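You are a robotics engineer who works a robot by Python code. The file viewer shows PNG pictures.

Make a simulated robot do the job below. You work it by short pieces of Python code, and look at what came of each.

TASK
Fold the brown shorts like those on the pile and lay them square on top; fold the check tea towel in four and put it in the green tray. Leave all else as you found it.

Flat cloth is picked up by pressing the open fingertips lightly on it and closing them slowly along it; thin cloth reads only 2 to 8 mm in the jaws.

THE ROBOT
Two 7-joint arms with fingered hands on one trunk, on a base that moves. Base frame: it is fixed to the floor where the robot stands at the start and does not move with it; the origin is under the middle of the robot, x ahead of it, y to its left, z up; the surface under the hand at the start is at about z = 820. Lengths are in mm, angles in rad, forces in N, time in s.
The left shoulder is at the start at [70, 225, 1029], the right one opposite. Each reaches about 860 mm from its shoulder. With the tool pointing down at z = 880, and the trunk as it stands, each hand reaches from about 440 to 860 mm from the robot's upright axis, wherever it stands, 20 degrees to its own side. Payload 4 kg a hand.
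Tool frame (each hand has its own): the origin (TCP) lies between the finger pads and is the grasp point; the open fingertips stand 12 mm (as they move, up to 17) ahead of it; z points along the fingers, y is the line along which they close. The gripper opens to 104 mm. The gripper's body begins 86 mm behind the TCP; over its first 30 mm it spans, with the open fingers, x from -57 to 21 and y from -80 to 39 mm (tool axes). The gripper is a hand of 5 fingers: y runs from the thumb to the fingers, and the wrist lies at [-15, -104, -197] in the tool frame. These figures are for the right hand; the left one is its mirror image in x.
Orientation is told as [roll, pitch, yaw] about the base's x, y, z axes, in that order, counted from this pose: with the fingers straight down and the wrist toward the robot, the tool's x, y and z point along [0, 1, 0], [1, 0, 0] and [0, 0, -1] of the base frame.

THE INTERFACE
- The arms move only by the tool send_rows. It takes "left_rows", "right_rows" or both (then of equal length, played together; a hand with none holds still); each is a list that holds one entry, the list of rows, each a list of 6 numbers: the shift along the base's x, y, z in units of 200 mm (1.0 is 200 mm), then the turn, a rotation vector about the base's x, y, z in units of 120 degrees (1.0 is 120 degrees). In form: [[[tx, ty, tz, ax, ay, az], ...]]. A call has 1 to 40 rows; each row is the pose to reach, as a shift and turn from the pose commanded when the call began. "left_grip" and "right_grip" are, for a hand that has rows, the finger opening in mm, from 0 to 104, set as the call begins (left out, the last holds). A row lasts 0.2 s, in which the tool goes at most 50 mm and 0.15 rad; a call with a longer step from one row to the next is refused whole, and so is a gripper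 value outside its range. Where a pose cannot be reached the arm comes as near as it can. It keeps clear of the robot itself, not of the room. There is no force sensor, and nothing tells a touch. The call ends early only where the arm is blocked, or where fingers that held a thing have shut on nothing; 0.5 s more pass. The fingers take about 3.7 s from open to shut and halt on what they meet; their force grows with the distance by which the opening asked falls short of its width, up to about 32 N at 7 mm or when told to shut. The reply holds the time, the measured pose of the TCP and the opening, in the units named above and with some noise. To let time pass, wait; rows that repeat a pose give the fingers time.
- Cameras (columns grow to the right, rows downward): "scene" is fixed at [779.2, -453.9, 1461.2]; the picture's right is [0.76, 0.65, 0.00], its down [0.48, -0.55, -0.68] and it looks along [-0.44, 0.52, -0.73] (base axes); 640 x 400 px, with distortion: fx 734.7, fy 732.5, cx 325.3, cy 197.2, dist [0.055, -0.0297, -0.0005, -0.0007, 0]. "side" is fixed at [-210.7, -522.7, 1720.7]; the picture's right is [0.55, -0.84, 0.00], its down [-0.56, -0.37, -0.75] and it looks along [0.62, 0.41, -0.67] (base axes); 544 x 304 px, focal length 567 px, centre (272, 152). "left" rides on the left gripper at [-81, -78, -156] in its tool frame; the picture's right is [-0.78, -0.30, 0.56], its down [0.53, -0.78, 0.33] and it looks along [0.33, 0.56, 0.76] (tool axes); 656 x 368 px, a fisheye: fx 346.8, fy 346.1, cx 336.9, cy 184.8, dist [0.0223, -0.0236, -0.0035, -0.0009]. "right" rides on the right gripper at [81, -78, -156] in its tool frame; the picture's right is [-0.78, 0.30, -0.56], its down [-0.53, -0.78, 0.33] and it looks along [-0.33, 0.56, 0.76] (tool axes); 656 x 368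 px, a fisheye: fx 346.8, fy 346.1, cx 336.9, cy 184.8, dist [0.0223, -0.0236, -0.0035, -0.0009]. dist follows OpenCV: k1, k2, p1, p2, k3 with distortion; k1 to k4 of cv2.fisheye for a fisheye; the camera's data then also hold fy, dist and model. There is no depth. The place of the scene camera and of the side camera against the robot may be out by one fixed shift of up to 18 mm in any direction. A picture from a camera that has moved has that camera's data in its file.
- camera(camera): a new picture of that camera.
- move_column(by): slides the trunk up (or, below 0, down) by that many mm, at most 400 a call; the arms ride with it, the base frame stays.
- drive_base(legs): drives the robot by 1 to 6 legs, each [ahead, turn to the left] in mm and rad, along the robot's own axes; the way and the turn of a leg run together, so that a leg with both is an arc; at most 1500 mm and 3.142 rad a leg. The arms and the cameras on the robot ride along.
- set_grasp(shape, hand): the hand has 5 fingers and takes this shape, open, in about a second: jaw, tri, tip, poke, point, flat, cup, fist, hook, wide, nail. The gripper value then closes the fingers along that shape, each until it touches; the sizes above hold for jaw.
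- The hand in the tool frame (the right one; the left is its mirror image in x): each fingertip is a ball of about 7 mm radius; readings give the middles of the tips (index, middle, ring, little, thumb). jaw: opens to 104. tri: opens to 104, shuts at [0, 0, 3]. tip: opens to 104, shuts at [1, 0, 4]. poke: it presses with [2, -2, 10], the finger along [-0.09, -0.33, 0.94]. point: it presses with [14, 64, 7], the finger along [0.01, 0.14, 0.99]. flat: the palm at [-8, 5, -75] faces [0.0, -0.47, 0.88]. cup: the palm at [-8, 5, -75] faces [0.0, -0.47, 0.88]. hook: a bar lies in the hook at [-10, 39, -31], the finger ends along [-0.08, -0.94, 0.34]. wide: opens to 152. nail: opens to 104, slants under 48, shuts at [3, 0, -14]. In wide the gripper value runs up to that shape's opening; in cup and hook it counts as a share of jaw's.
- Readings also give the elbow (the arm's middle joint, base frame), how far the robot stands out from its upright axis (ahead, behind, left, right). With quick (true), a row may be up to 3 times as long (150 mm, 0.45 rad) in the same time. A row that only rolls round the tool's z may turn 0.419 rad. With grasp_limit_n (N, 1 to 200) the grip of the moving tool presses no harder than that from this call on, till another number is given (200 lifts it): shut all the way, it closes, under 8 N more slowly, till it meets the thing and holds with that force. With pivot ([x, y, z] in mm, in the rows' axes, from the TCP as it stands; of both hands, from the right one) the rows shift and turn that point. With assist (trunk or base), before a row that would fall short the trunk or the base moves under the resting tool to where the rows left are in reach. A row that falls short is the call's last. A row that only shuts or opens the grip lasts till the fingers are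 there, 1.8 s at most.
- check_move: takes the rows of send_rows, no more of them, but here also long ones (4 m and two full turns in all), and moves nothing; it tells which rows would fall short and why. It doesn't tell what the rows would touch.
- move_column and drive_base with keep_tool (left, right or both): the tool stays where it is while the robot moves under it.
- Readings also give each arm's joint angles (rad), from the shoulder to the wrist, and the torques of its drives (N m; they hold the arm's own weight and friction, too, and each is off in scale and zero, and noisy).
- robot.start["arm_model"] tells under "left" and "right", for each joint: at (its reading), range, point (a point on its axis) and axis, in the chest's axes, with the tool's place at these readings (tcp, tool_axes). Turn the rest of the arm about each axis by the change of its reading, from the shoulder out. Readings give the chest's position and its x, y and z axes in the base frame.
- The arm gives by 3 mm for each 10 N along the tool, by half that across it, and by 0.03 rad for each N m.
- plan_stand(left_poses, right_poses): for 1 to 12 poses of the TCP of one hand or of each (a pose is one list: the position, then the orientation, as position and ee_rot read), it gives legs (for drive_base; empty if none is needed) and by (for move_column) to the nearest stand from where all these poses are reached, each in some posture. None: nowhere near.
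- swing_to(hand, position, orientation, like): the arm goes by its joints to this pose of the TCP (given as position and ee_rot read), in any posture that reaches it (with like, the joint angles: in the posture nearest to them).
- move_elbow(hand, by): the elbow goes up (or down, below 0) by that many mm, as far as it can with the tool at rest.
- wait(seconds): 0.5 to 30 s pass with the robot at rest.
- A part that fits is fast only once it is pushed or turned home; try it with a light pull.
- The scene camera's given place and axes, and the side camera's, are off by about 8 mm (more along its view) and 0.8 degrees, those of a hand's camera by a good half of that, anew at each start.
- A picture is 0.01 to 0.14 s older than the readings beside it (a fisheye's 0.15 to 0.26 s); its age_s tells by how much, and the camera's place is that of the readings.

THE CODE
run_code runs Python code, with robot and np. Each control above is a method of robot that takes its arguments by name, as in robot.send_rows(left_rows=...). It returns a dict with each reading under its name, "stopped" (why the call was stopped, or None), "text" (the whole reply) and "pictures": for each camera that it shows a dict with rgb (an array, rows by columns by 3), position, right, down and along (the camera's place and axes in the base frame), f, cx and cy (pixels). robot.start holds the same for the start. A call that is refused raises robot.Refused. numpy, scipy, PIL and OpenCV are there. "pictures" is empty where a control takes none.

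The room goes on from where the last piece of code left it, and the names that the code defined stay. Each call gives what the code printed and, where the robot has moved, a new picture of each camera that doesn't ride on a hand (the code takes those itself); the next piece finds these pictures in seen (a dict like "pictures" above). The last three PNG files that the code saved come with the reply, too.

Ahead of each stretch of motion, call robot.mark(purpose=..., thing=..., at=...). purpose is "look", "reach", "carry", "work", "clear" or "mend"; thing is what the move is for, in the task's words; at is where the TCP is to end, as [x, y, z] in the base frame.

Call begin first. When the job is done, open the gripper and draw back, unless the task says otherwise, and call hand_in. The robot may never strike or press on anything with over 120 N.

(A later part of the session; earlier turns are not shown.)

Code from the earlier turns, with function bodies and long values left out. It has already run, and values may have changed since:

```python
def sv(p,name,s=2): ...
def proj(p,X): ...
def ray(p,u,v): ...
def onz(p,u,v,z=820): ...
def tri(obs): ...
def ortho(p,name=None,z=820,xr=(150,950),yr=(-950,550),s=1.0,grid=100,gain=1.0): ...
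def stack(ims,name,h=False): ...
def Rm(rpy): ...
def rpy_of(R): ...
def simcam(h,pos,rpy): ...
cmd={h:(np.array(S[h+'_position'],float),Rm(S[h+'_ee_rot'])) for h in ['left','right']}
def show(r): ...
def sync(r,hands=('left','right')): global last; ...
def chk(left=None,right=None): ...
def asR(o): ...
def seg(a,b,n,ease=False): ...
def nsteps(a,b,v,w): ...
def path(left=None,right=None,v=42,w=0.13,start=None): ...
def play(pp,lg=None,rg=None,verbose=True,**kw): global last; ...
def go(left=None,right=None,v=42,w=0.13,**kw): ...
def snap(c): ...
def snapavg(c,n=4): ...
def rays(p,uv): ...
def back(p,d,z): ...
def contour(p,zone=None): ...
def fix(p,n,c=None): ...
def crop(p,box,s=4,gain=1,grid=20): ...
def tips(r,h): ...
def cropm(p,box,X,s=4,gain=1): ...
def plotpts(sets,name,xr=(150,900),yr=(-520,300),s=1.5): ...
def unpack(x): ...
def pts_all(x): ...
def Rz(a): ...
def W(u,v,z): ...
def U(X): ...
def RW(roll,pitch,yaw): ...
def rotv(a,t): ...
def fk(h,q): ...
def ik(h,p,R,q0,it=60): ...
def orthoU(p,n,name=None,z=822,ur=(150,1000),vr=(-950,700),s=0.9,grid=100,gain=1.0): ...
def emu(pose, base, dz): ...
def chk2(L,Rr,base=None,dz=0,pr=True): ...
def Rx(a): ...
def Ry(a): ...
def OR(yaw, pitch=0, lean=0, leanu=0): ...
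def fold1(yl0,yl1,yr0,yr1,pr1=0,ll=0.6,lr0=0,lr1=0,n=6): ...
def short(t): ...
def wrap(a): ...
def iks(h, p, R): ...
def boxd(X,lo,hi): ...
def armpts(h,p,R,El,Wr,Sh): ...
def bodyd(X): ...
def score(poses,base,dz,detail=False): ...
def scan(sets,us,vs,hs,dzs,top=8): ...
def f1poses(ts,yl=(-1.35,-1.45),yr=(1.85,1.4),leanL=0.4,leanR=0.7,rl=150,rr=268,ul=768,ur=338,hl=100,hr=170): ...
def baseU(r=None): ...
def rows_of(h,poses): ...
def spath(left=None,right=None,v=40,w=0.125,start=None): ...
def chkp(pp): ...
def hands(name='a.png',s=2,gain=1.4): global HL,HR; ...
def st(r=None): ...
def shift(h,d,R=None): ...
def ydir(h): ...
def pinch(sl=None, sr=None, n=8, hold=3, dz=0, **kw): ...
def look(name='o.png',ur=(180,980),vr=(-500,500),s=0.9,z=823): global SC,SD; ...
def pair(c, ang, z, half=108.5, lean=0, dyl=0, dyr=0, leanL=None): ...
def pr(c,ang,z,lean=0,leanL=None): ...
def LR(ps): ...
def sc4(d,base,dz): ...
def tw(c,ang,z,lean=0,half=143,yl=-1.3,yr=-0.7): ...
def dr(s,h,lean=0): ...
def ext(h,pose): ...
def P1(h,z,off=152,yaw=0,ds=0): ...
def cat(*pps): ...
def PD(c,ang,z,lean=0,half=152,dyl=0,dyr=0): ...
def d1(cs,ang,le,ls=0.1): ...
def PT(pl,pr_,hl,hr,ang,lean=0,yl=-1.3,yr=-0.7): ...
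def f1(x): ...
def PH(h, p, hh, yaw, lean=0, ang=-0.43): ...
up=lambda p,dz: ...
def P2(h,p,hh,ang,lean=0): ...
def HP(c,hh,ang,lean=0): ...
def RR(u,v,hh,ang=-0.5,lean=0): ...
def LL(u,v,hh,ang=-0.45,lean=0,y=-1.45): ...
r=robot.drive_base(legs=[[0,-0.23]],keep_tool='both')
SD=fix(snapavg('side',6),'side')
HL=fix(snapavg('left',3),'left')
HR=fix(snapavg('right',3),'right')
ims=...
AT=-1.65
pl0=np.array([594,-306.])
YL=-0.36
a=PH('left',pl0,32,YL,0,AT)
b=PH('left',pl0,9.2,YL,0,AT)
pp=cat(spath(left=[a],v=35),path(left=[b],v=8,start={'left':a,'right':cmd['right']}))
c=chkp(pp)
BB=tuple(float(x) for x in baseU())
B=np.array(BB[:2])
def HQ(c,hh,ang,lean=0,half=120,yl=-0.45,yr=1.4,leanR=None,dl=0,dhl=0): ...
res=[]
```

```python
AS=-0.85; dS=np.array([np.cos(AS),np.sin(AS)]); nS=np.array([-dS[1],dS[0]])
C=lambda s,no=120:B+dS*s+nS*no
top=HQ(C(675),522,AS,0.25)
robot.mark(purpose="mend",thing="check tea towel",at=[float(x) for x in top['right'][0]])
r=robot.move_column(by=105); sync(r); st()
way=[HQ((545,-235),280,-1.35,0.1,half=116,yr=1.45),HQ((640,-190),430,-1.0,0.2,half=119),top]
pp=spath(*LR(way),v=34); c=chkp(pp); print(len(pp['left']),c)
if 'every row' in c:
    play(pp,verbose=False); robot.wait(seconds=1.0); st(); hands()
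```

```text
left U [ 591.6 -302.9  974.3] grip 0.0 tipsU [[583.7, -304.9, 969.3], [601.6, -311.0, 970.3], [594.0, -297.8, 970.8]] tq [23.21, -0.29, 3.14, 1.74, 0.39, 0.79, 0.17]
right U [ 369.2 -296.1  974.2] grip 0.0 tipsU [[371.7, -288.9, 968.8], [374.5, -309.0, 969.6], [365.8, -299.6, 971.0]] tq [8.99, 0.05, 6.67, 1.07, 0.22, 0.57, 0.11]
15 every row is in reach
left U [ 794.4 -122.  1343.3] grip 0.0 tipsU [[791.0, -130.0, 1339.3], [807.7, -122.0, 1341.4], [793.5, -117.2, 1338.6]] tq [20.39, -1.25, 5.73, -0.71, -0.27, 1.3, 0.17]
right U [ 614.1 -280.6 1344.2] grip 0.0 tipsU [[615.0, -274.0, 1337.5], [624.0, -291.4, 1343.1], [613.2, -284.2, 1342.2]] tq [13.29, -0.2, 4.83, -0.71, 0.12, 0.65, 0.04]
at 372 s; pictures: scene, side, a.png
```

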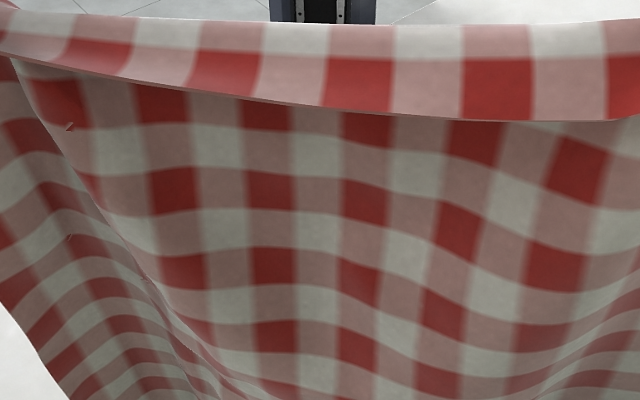

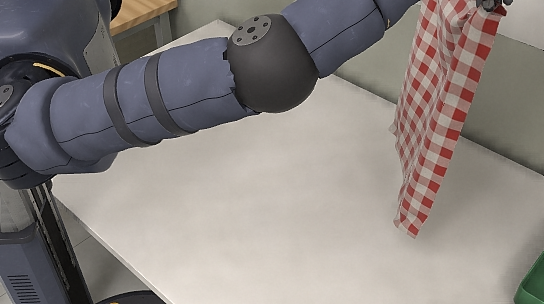

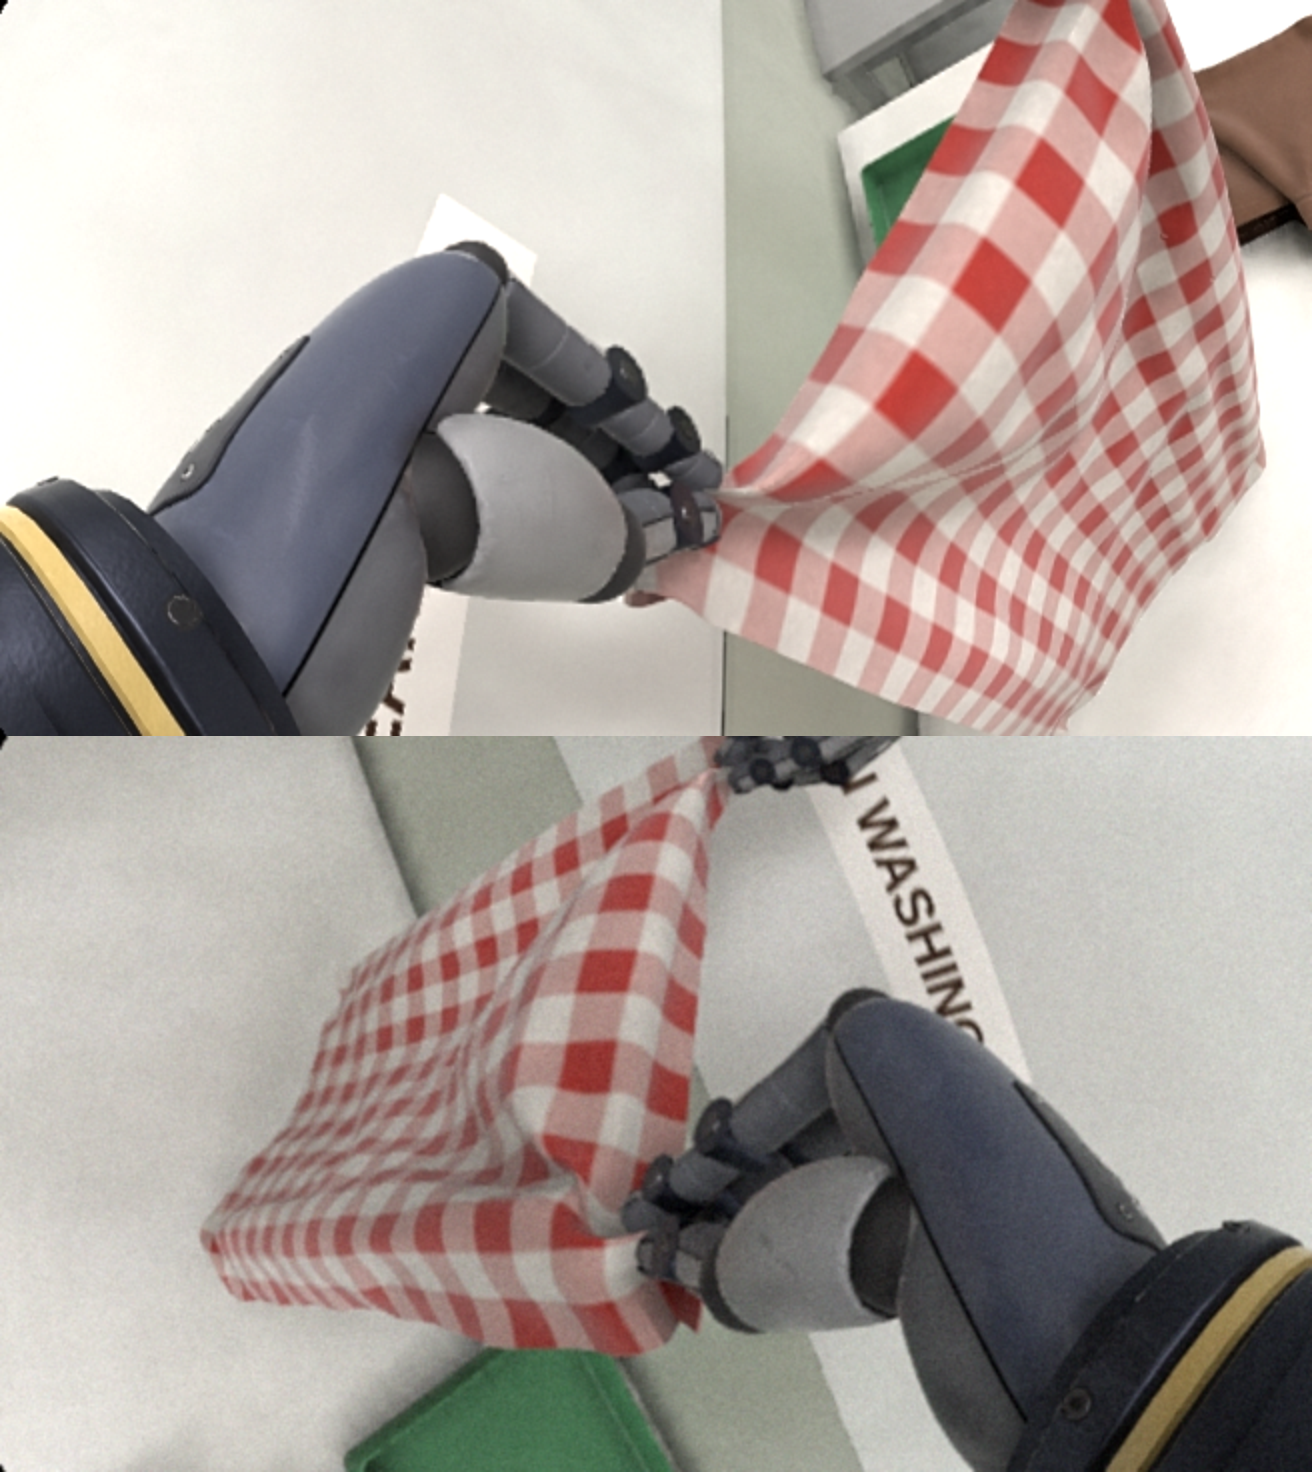

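```python
robot.wait(seconds=1.0)
SD=fix(snapavg('side',4),'side'); HL=fix(snapavg('left',3),'left'); HR=fix(snapavg('right',3),'right')
crop(SD,(370,0,520,250),s=4,gain=1.2,grid=10).save('c1.png')
crop(HR,(80,90,370,330),s=4,gain=1.1,grid=20).save('c2.png')
crop(HL,(470,0,656,368),s=3,gain=1.0,grid=20).save('c3.png')
```

```text
at 376 s; pictures: scene, side, c1.png, c2.png, c3.png
```

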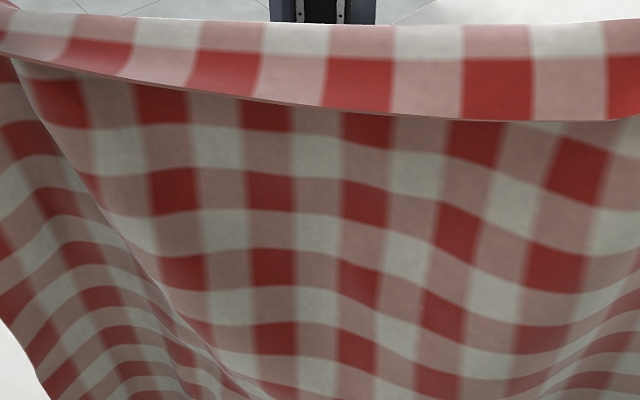

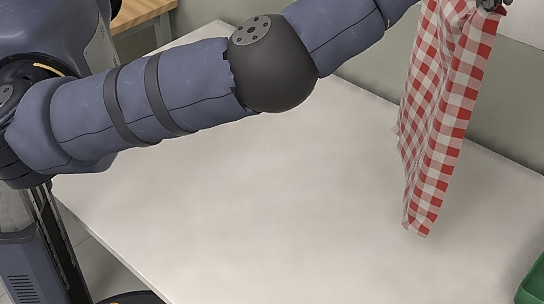

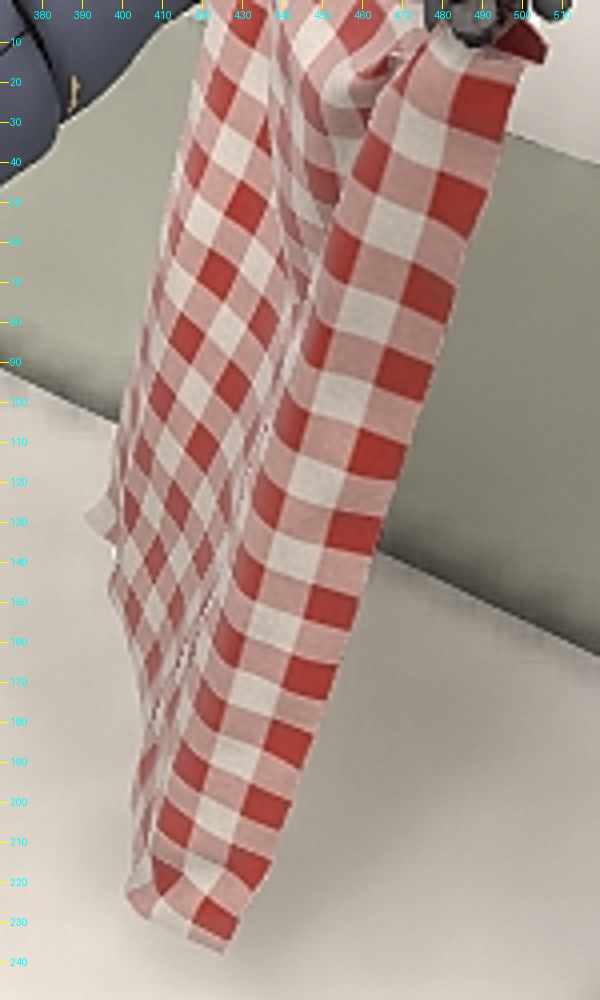

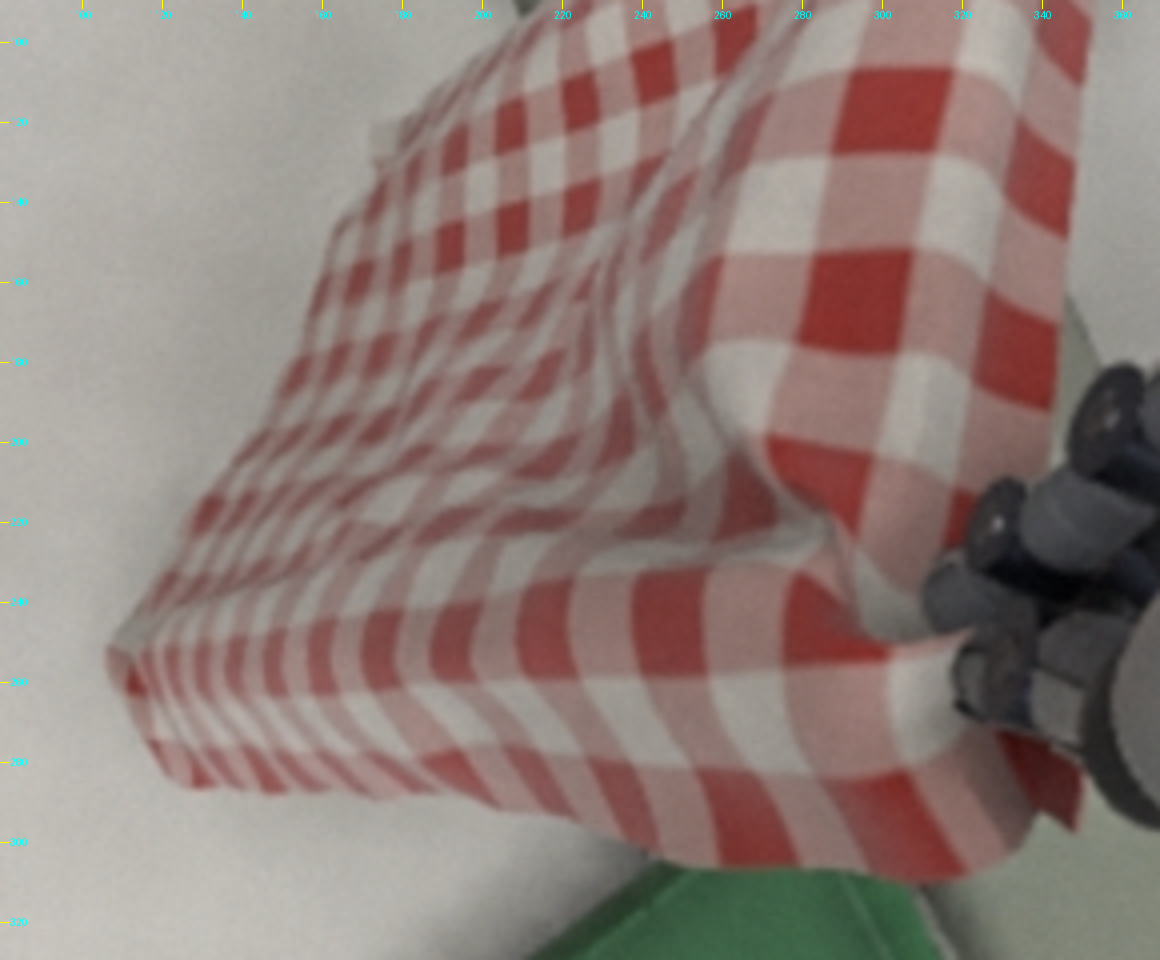

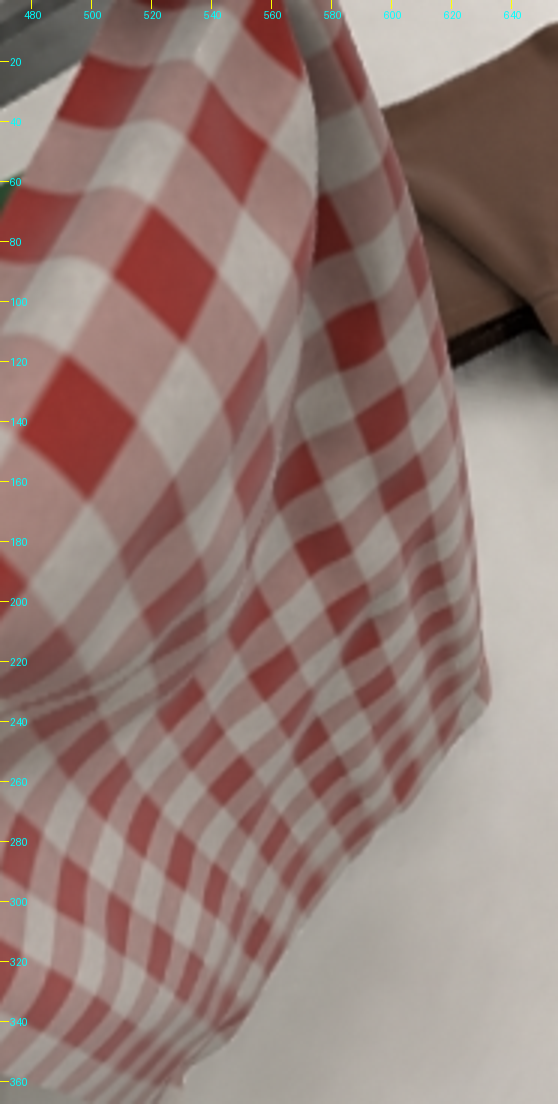

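```python
way=[HQ(C(640),491,AS,0.2),HQ(C(588),458,AS,0.1),HQ(C(480),346,AS,-0.15,yl=-0.55),HQ(C(368),234,AS,-0.4,yl=-0.65)]
pp=spath(*LR(way),v=36); c=chkp(pp); print(len(pp['left']),c)
if 'every row' in c:
    robot.mark(purpose="work",thing="check tea towel",at=[float(x) for x in way[-1]['right'][0]])
    play(pp,verbose=False); st(); look(); hands()
```

```text
12 every row is in reach
left U [ 590.7  108.2 1055.8] grip 0.0 tipsU [[584.0, 103.4, 1050.9], [601.9, 107.9, 1048.3], [589.5, 114.5, 1054.7]] tq [12.45, 0.51, 5.82, -0.28, 0.1, 0.79, 0.04]
right U [ 410.5  -49.  1056.1] grip 0.0 tipsU [[409.4, -42.0, 1054.9], [418.6, -57.6, 1046.6], [407.2, -51.9, 1052.9]] tq [9.22, -0.49, 6.27, 0.44, 0.33, 0.49, 0.02]
at 380 s; pictures: scene, side, o.png, a.png
```

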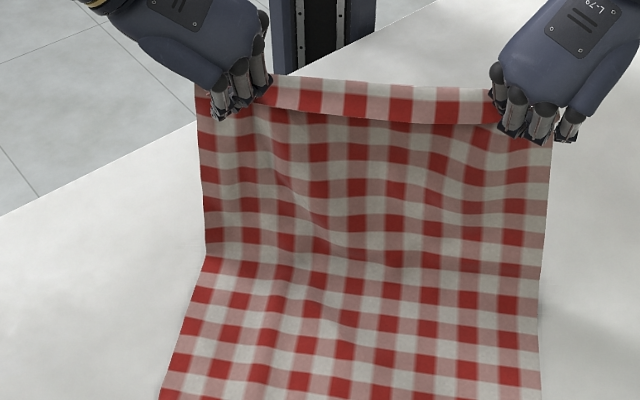

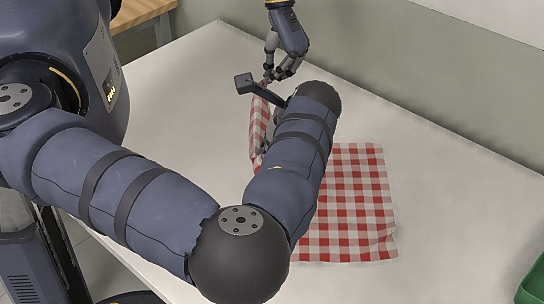

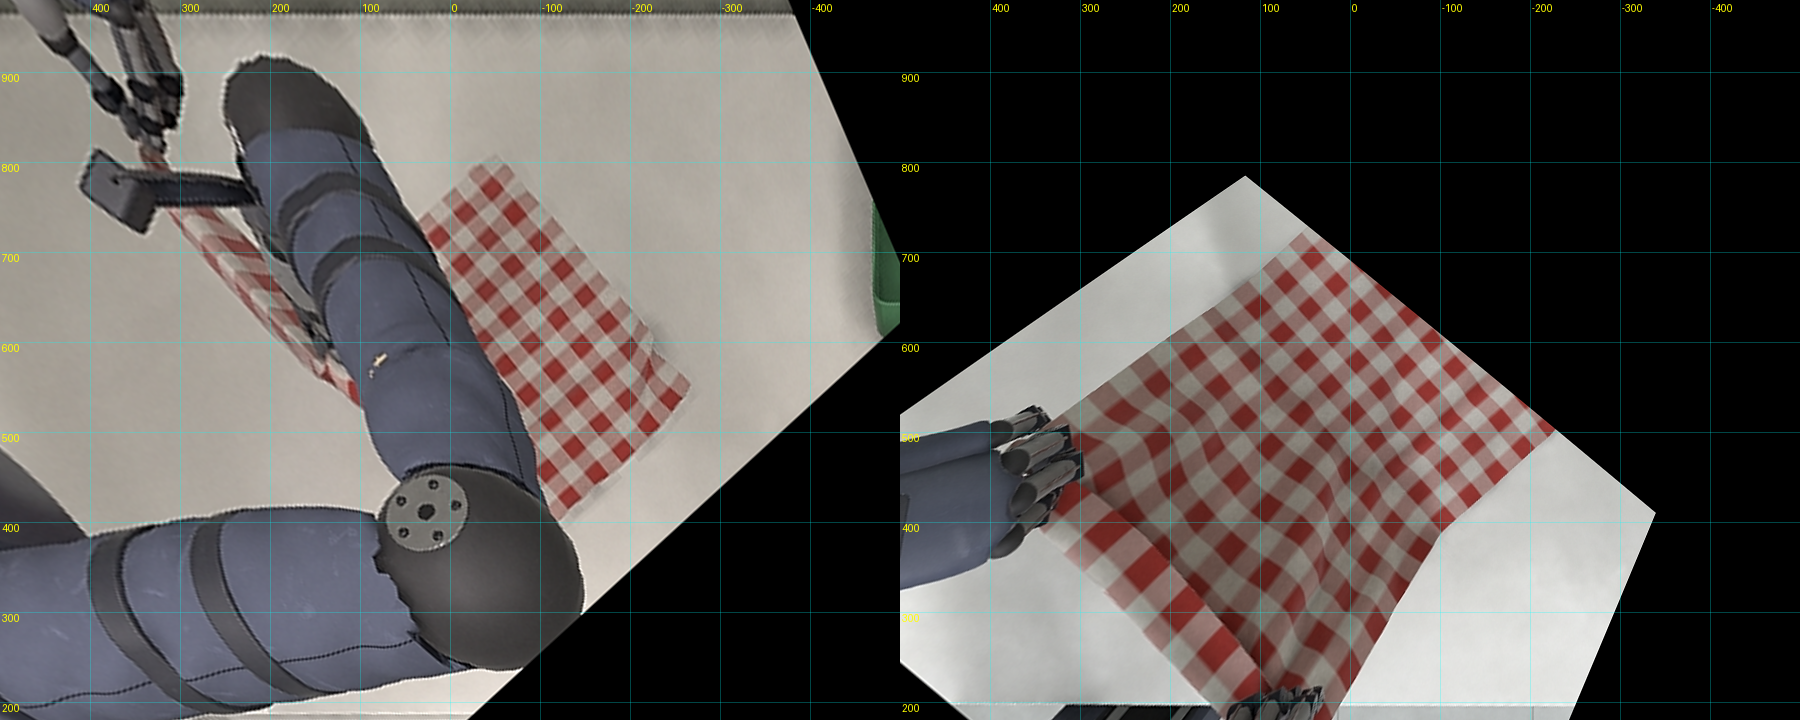

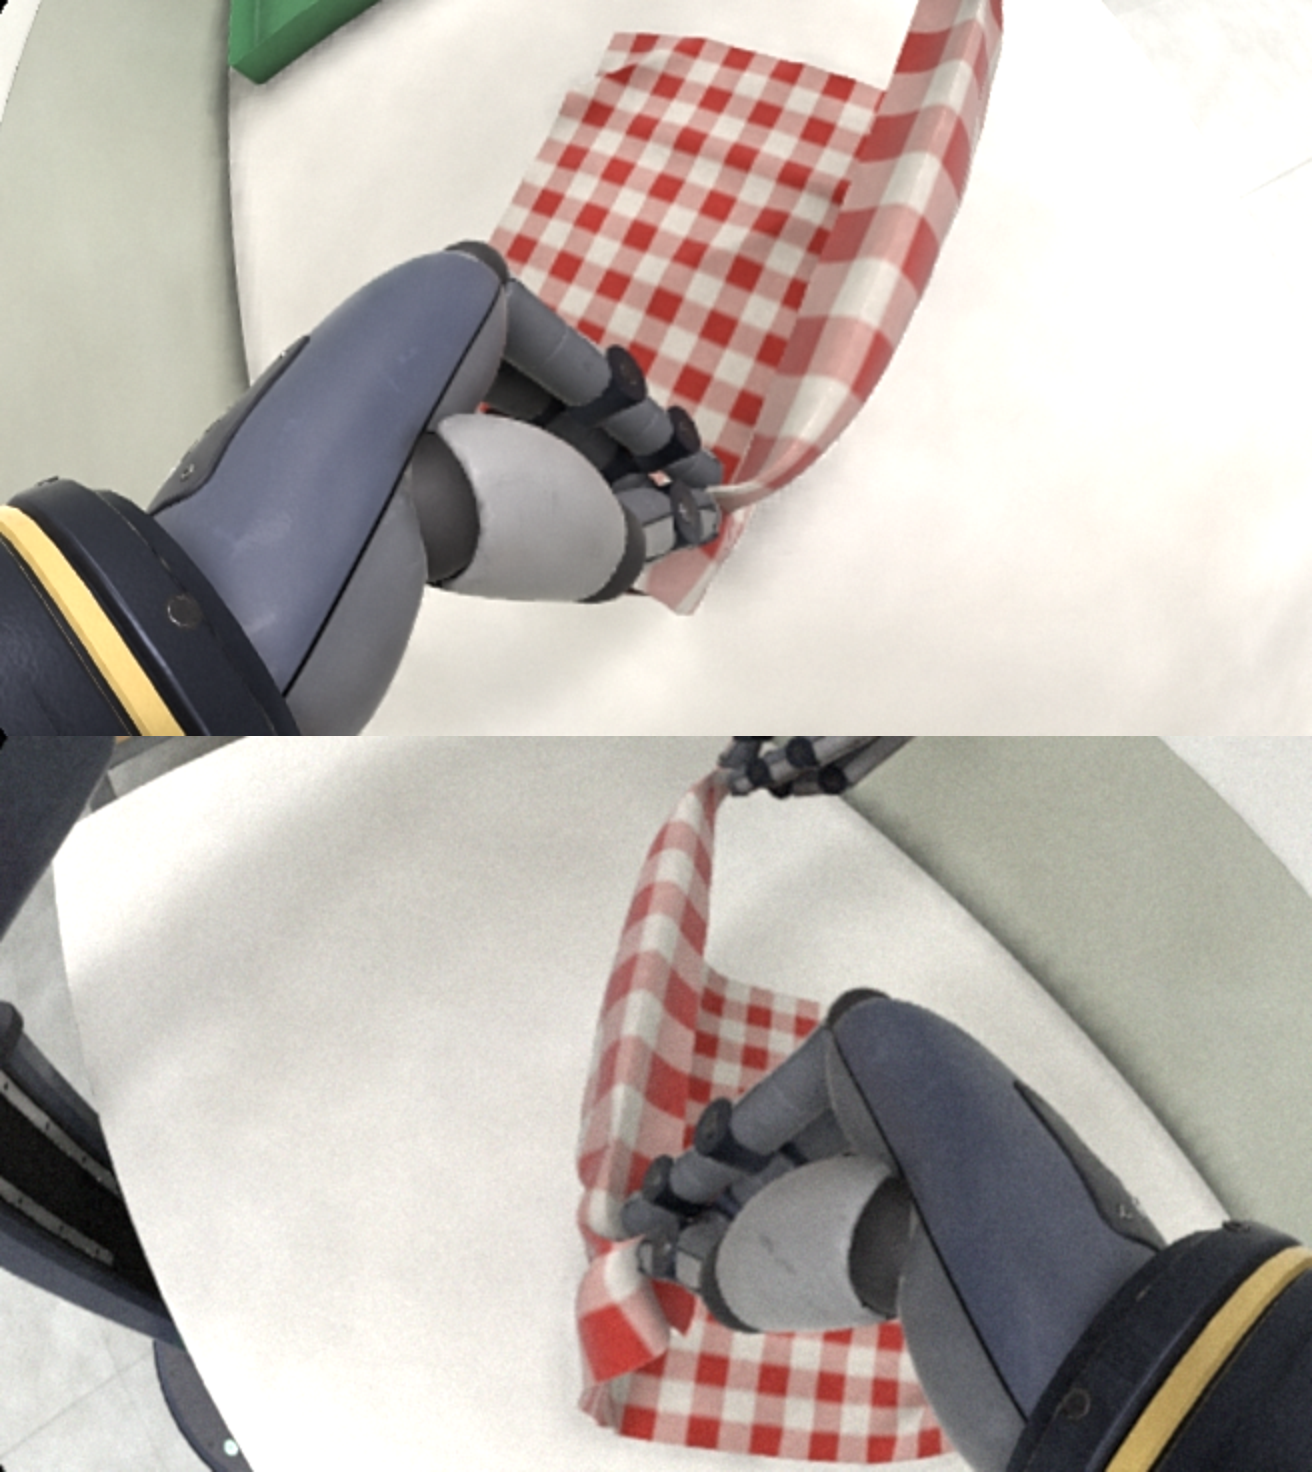

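```python
SD=fix(snapavg('side',6),'side'); SC=fix(snapavg('scene',3),'scene'); HL=fix(snapavg('left',3),'left'); HR=fix(snapavg('right',3),'right')
def orthoS(p,n,z=823,sr=(330,680),nr=(-100,340),s=1.9,gain=1.0,O=None,ang=None,grid=20):
    from PIL import Image,ImageDraw
    O=B if O is None else np.array(O,float); ang=AS if ang is None else ang
    d_=np.array([np.cos(ang),np.sin(ang)]); n_=np.array([-d_[1],d_[0]])
    R_=int(np.hypot(sr[1]-sr[0],nr[1]-nr[0])/2)+10
    c=O+d_*(sr[0]+sr[1])/2+n_*(nr[0]+nr[1])/2
    ur=(int(c[0])-R_,int(c[0])+R_); vr=(int(c[1])-R_,int(c[1])+R_)
    A=np.array(orthoU(p,n,z=z,ur=ur,vr=vr,s=s,grid=100000,gain=gain).convert('RGB'))
    import cv2
    H=int((sr[1]-sr[0])*s); Wd=int((nr[1]-nr[0])*s)
    S,N=np.meshgrid(sr[1]-np.arange(H)/s,nr[1]-np.arange(Wd)/s,indexing='ij')
    uu=O[0]+S*d_[0]+N*n_[0]; vv=O[1]+S*d_[1]+N*n_[1]
    I=Image.fromarray(cv2.remap(A,((vr[1]-vv)*s).astype('f4'),((ur[1]-uu)*s).astype('f4'),cv2.INTER_LINEAR))
    D=ImageDraw.Draw(I,'RGBA')
    for a in range(int(np.ceil(sr[0]/grid))*grid,sr[1],grid):
        y=(sr[1]-a)*s; D.line([(0,y),(Wd,y)],fill=(0,255,255,50)); D.text((1,y),str(a),fill=(255,255,0))
    for a in range(int(np.ceil(nr[0]/grid))*grid,nr[1],grid):
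        x=(nr[1]-a)*s; D.line([(x,0),(x,H)],fill=(0,255,255,50)); D.text((x,1),str(a),fill=(255,255,0))
    return I
stack([orthoS(SD,'side',gain=1.1),orthoS(SC,'scene')],'o3.png',665)
stack([orthoS(HL,'left'),orthoS(HR,'right',gain=1.1)],'o4.png',665)
```

```text
at 380 s; pictures: o3.png, o4.png
```

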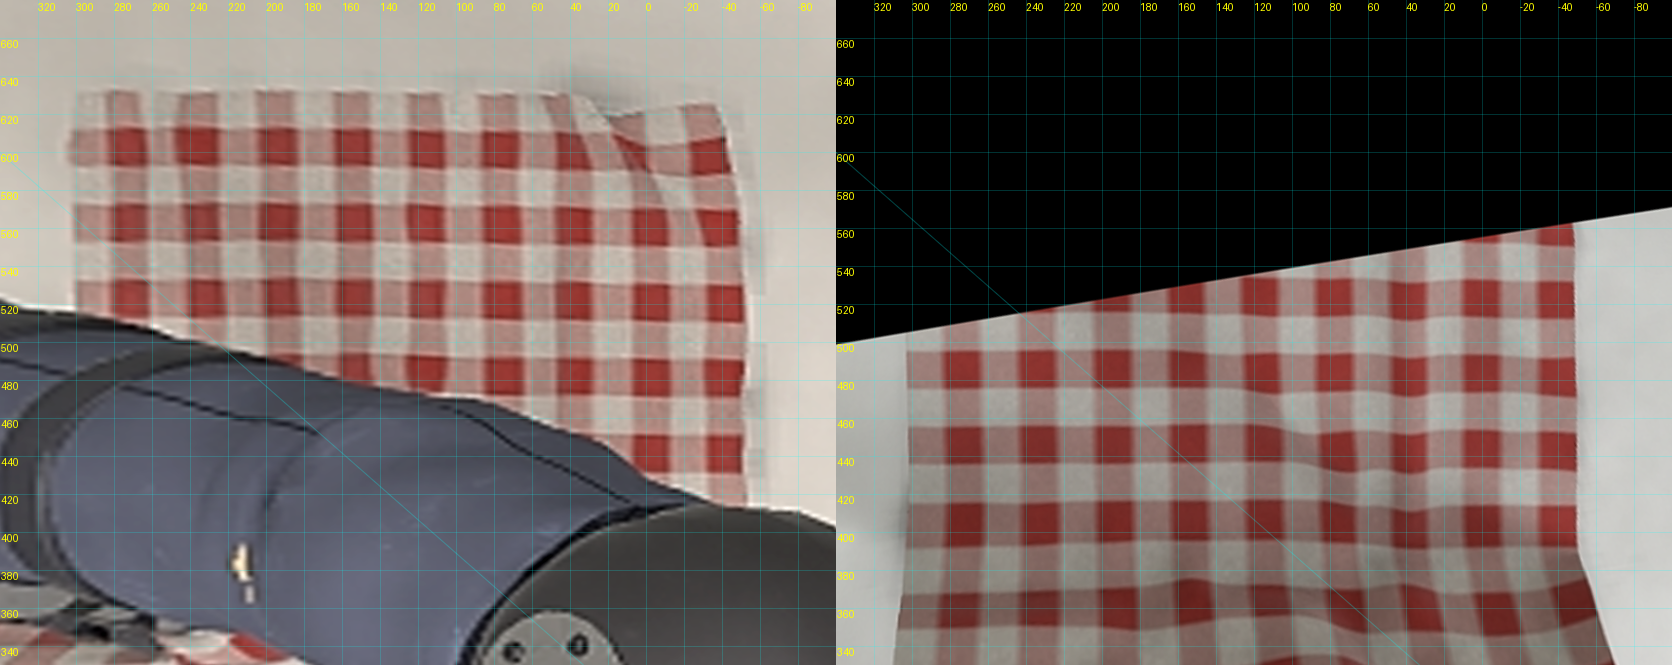

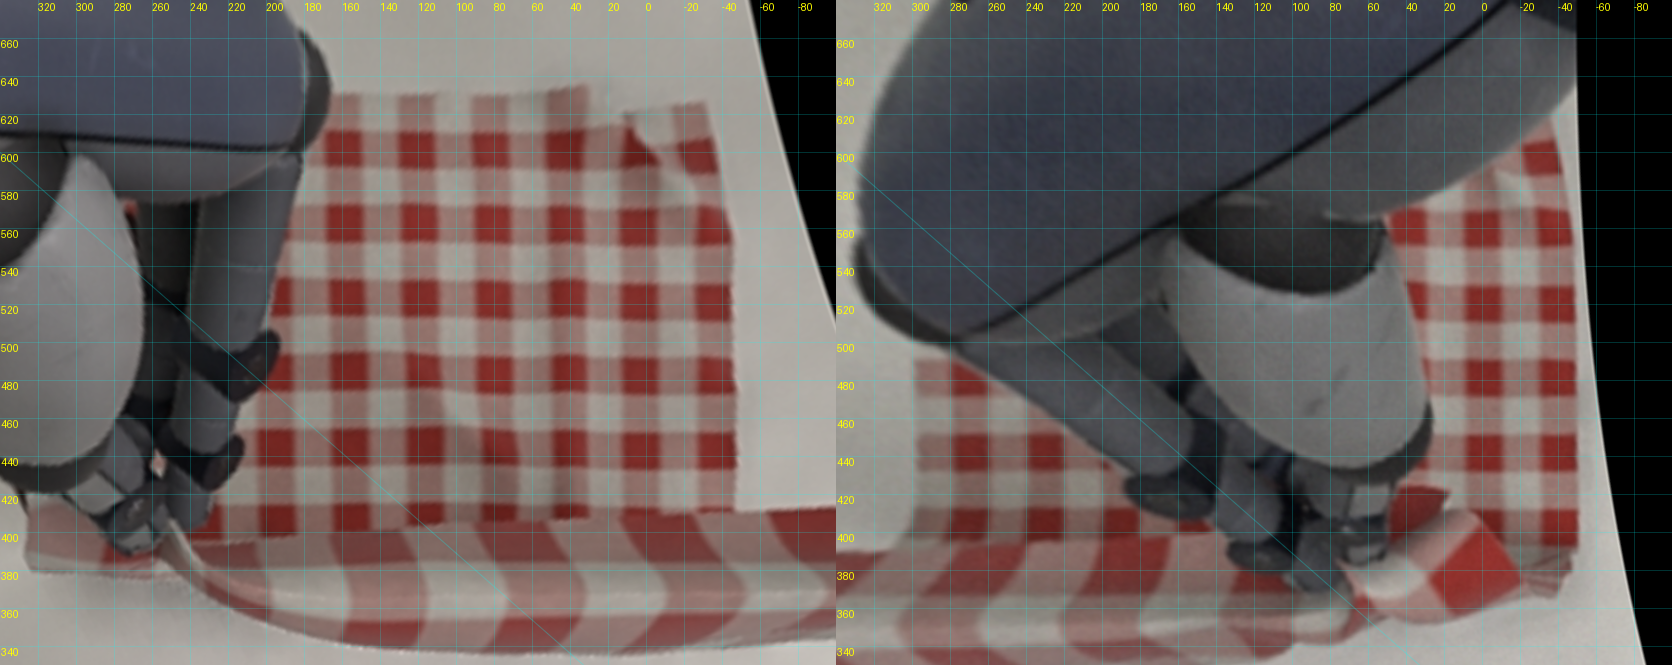

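```python
crop(SC,(170,50,600,200),s=4,gain=1.2,grid=10).save('c1.png')
def SN(X):
    q=U(X); return np.round([(q[:2]-B)@dS,(q[:2]-B)@nS,q[2]-821],1)
for nm,(x,y) in {'red a':(310,101),'red b':(355,104),'red c':(402,109),'red d':(447,112)}.items():
    print(nm,[SN(onz(SC,x,y,z)) for z in(1040,1050)])
print(SN(cmd['left'][0]),SN(cmd['right'][0]))
```

```text
red a [array([372.1,  65.3, 219. ]), array([383.7,  67.6, 229. ])]
red b [array([369.7, 104.4, 219. ]), array([381.3, 105.7, 229. ])]
red c [array([369.8, 145.1, 219. ]), array([381.4, 145.4, 229. ])]
red d [array([367.5, 183.4, 219. ]), array([379.2, 182.8, 229. ])]
[368. 240. 234.] [368.  -0. 234.]
at 380 s; pictures: c1.png
```

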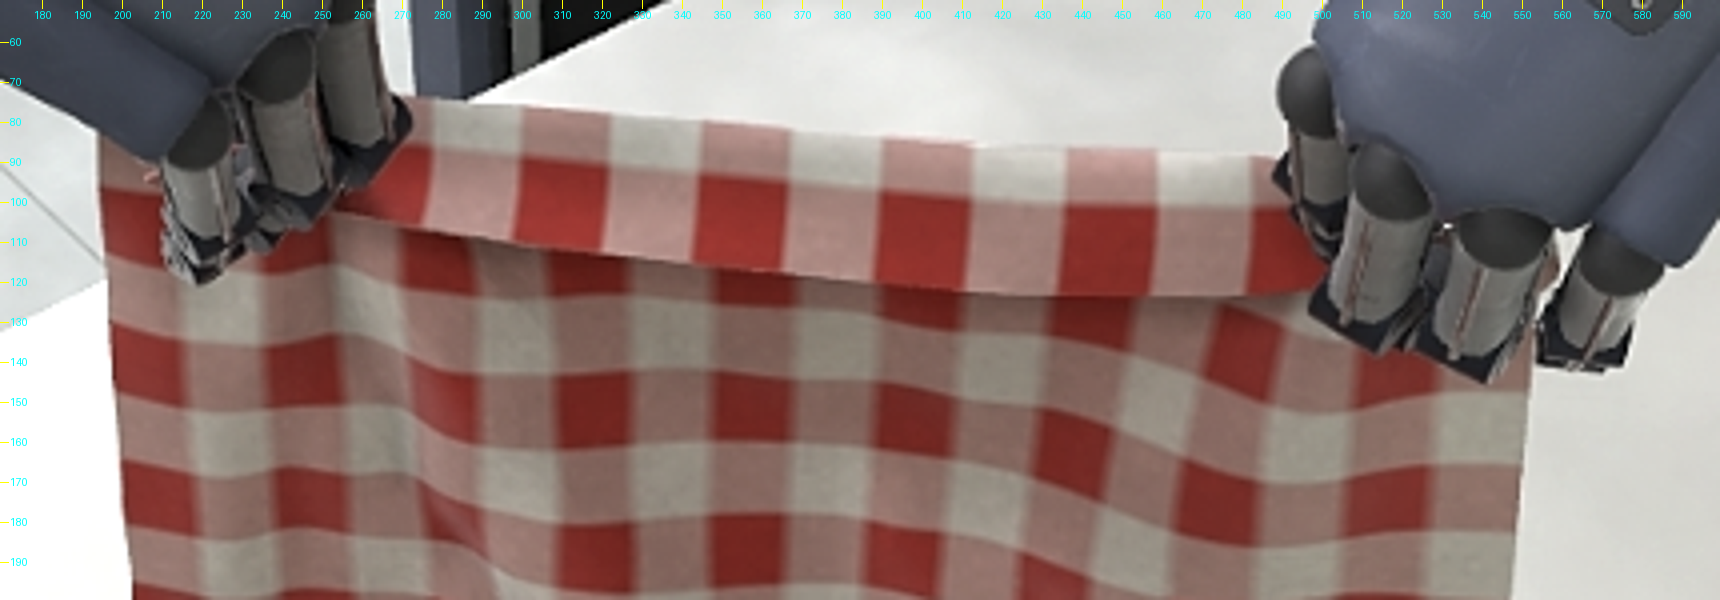

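```python
def HS(sl,hl,sr,hr,ll,lr,yl=-0.4,nl=252,nr=12):
    return {'left':PH('left',B+dS*sl+nS*nl,hl,yl,ll,AS),'right':PH('right',B+dS*sr+nS*nr,hr,1.43,lr,AS)}
way=[HS(364,202,366,230,-0.4,-0.4,-0.62,248,9),HS(402,180,408,212,-0.35,-0.3,-0.55),HS(470,116,492,132,-0.3,-0.15,-0.45)]
pp=spath(*LR(way),v=26); c=chkp(pp); print(len(pp['left']),c)
if 'every row' in c:
    robot.mark(purpose="work",thing="check tea towel",at=[float(x) for x in HS(579,17,616,17,0,0)['right'][0]])
    play(pp,verbose=False); st(); look(); hands()
    stack([orthoS(SD,'side',gain=1.1,z=826),orthoS(HR,'right',gain=1.1,z=826)],'o3.png',665)
```

```text
8 every row is in reach
left U [666.3  39.7 937.8] grip 0.0 tipsU [[661.2, 33.6, 932.4], [678.1, 41.3, 931.6], [664.1, 45.6, 936.4]] tq [15.48, 2.99, 6.59, 1.18, -0.15, 0.86, 0.16]
right U [ 501.9 -134.9  954. ] grip 0.0 tipsU [[500.5, -126.9, 951.4], [511.5, -144.7, 947.7], [499.2, -138.4, 950.8]] tq [11.81, 0.03, 6.04, 1.07, 0.11, 0.6, 0.05]
at 383 s; pictures: scene, side, o.png, a.png, o3.png
```

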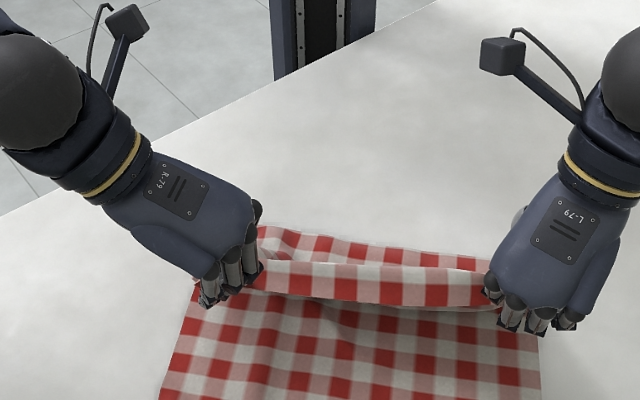

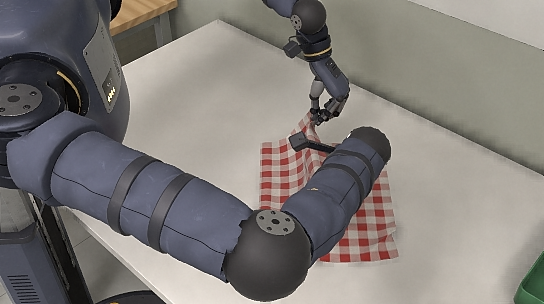

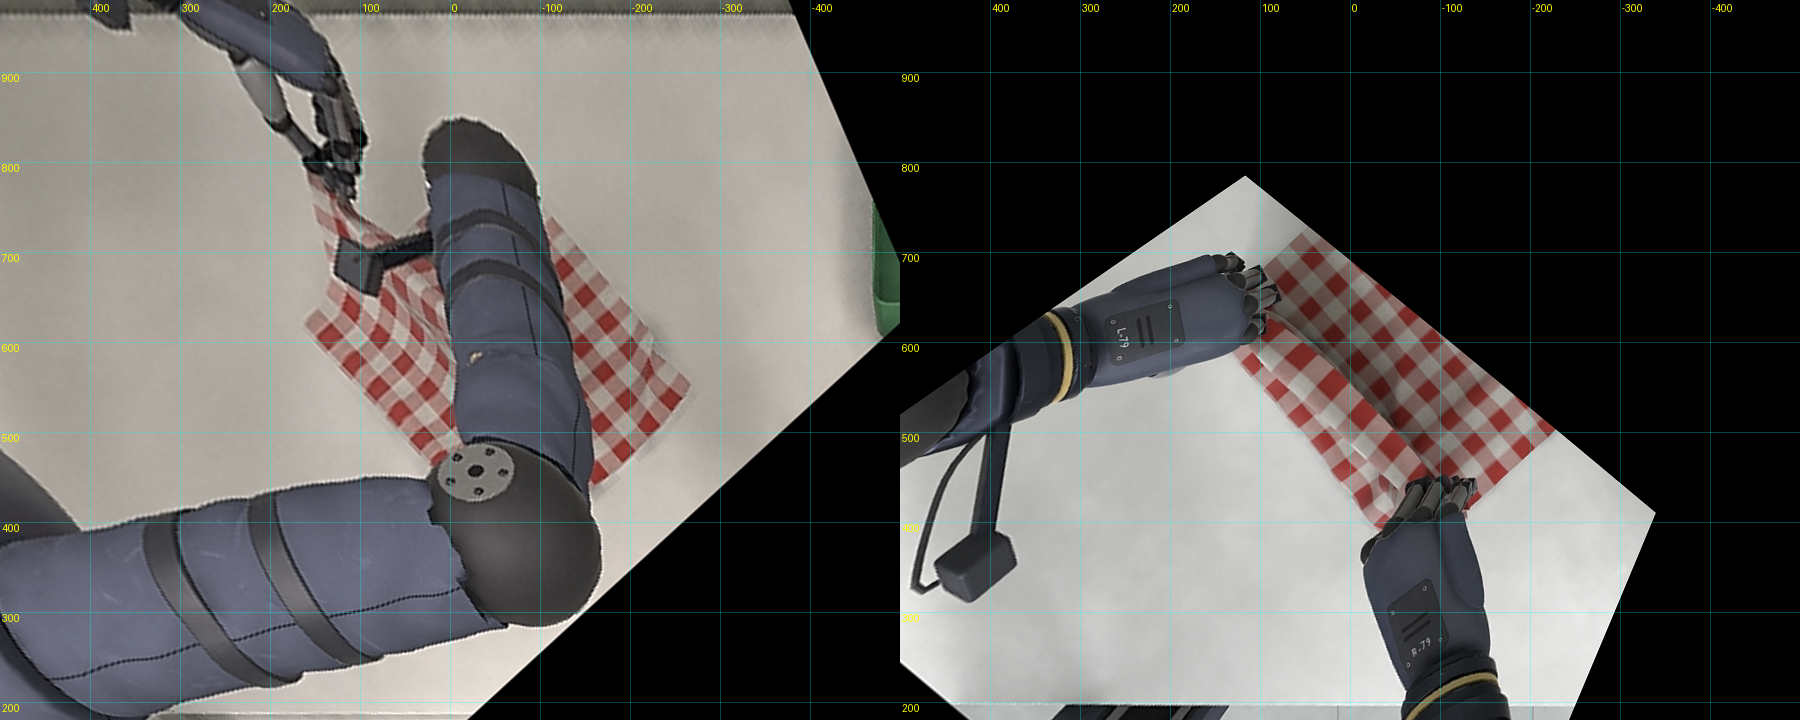

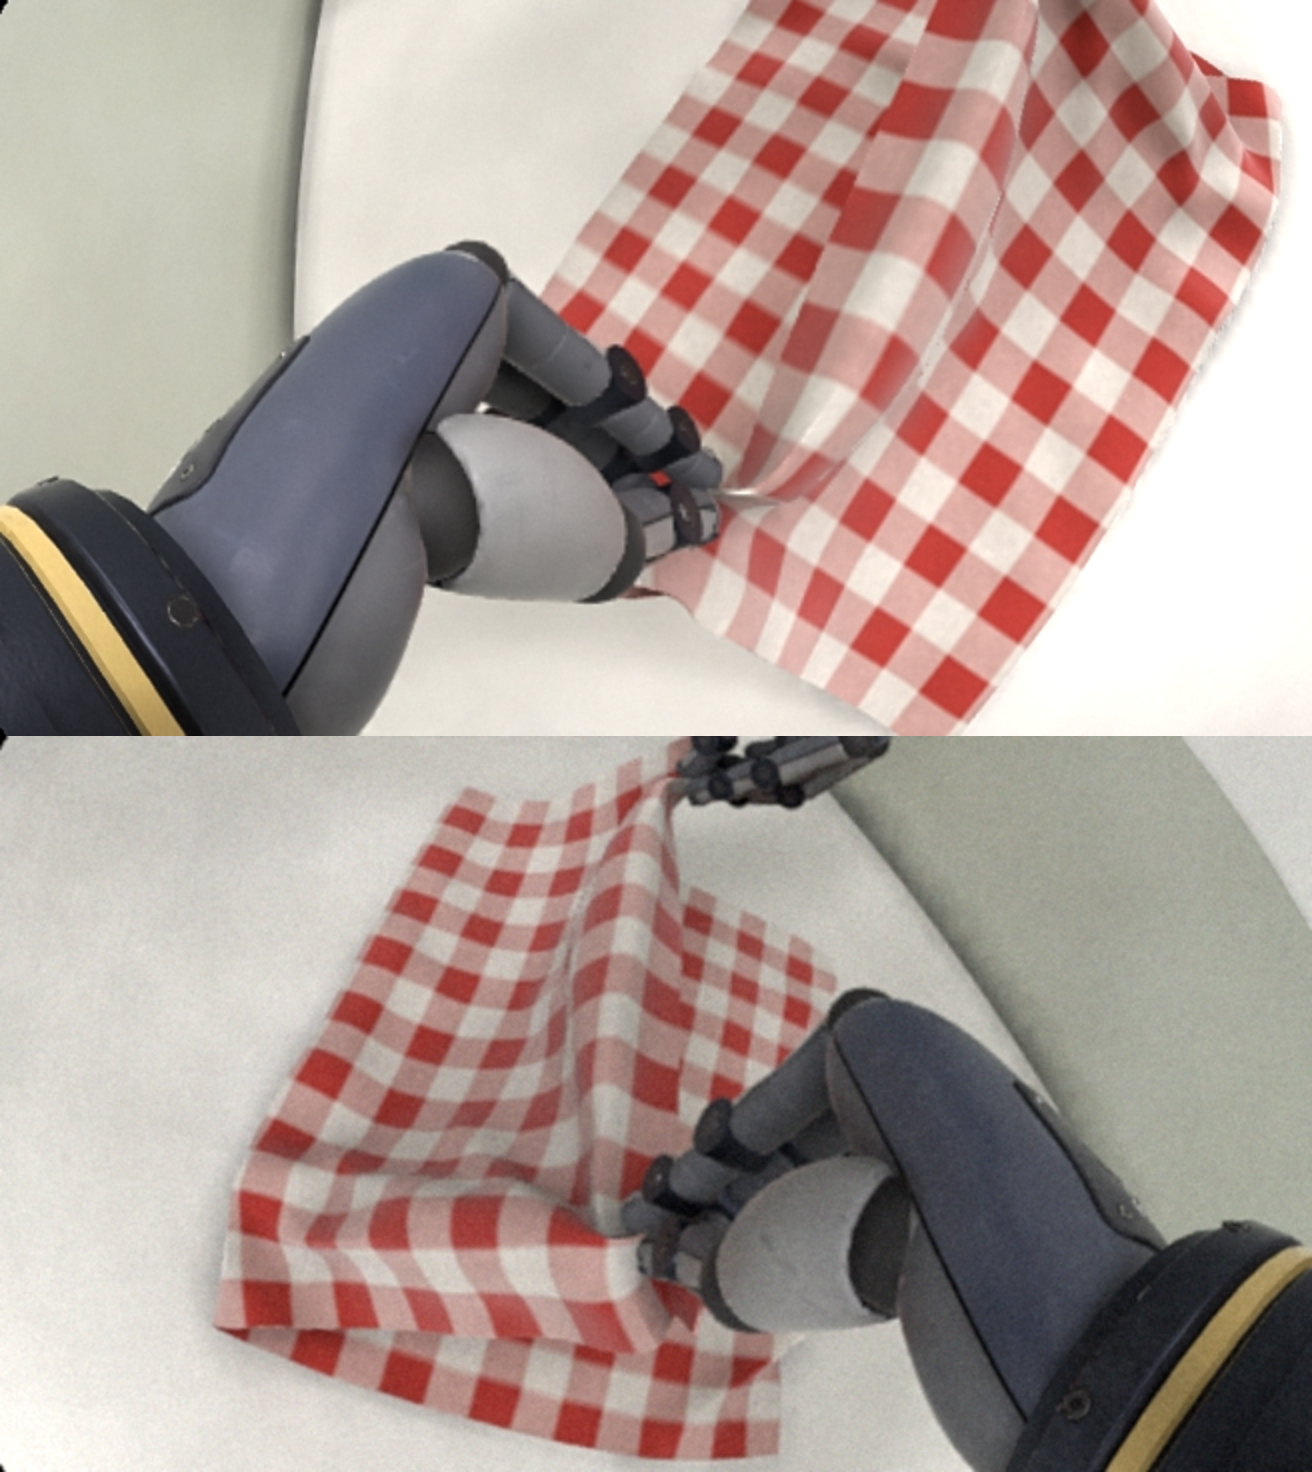

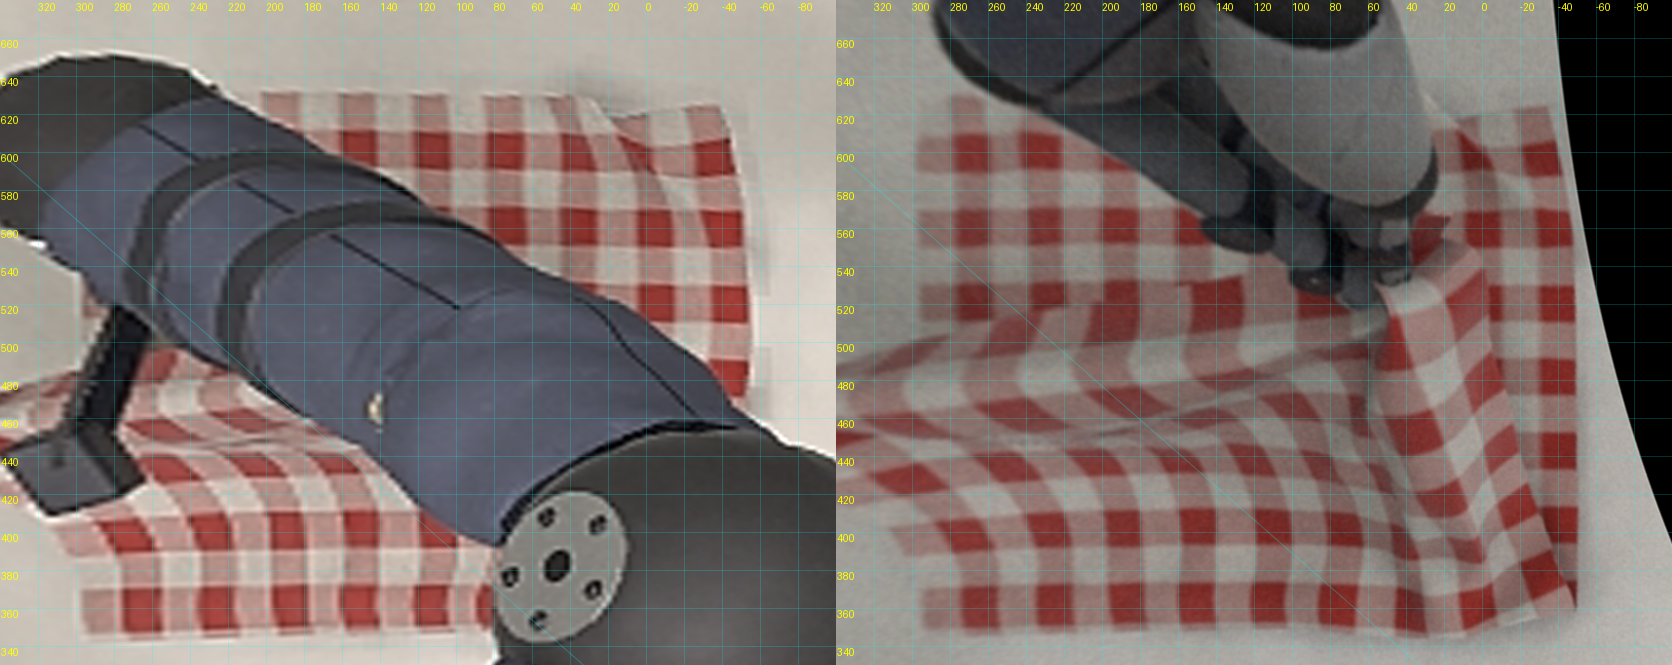

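```python
way=[HS(458,188,470,214,-0.3,-0.2,-0.45)]
pp=path(*LR(way),v=18); c=chkp(pp); print(len(pp['left']),c)
if 'every row' in c:
    play(pp,verbose=False); st(); look(); hands()
    stack([orthoS(SD,'side',gain=1.1,z=826),orthoS(HR,'right',gain=1.1,z=826)],'o3.png',665)
```

```text
5 every row is in reach
left U [ 659.4   49.4 1009.6] grip 0.0 tipsU [[654.3, 43.3, 1004.2], [671.2, 51.0, 1003.4], [657.2, 55.3, 1008.2]] tq [15.12, 1.07, 6.68, -0.19, 0.0, 0.74, 0.07]
right U [ 487.2 -118.3 1036.4] grip 0.0 tipsU [[485.3, -109.6, 1034.1], [496.7, -127.8, 1029.4], [484.5, -121.7, 1033.2]] tq [11.14, -0.25, 6.26, 0.56, 0.29, 0.46, -0.06]
at 389 s; pictures: scene, side, o.png, a.png, o3.png
```

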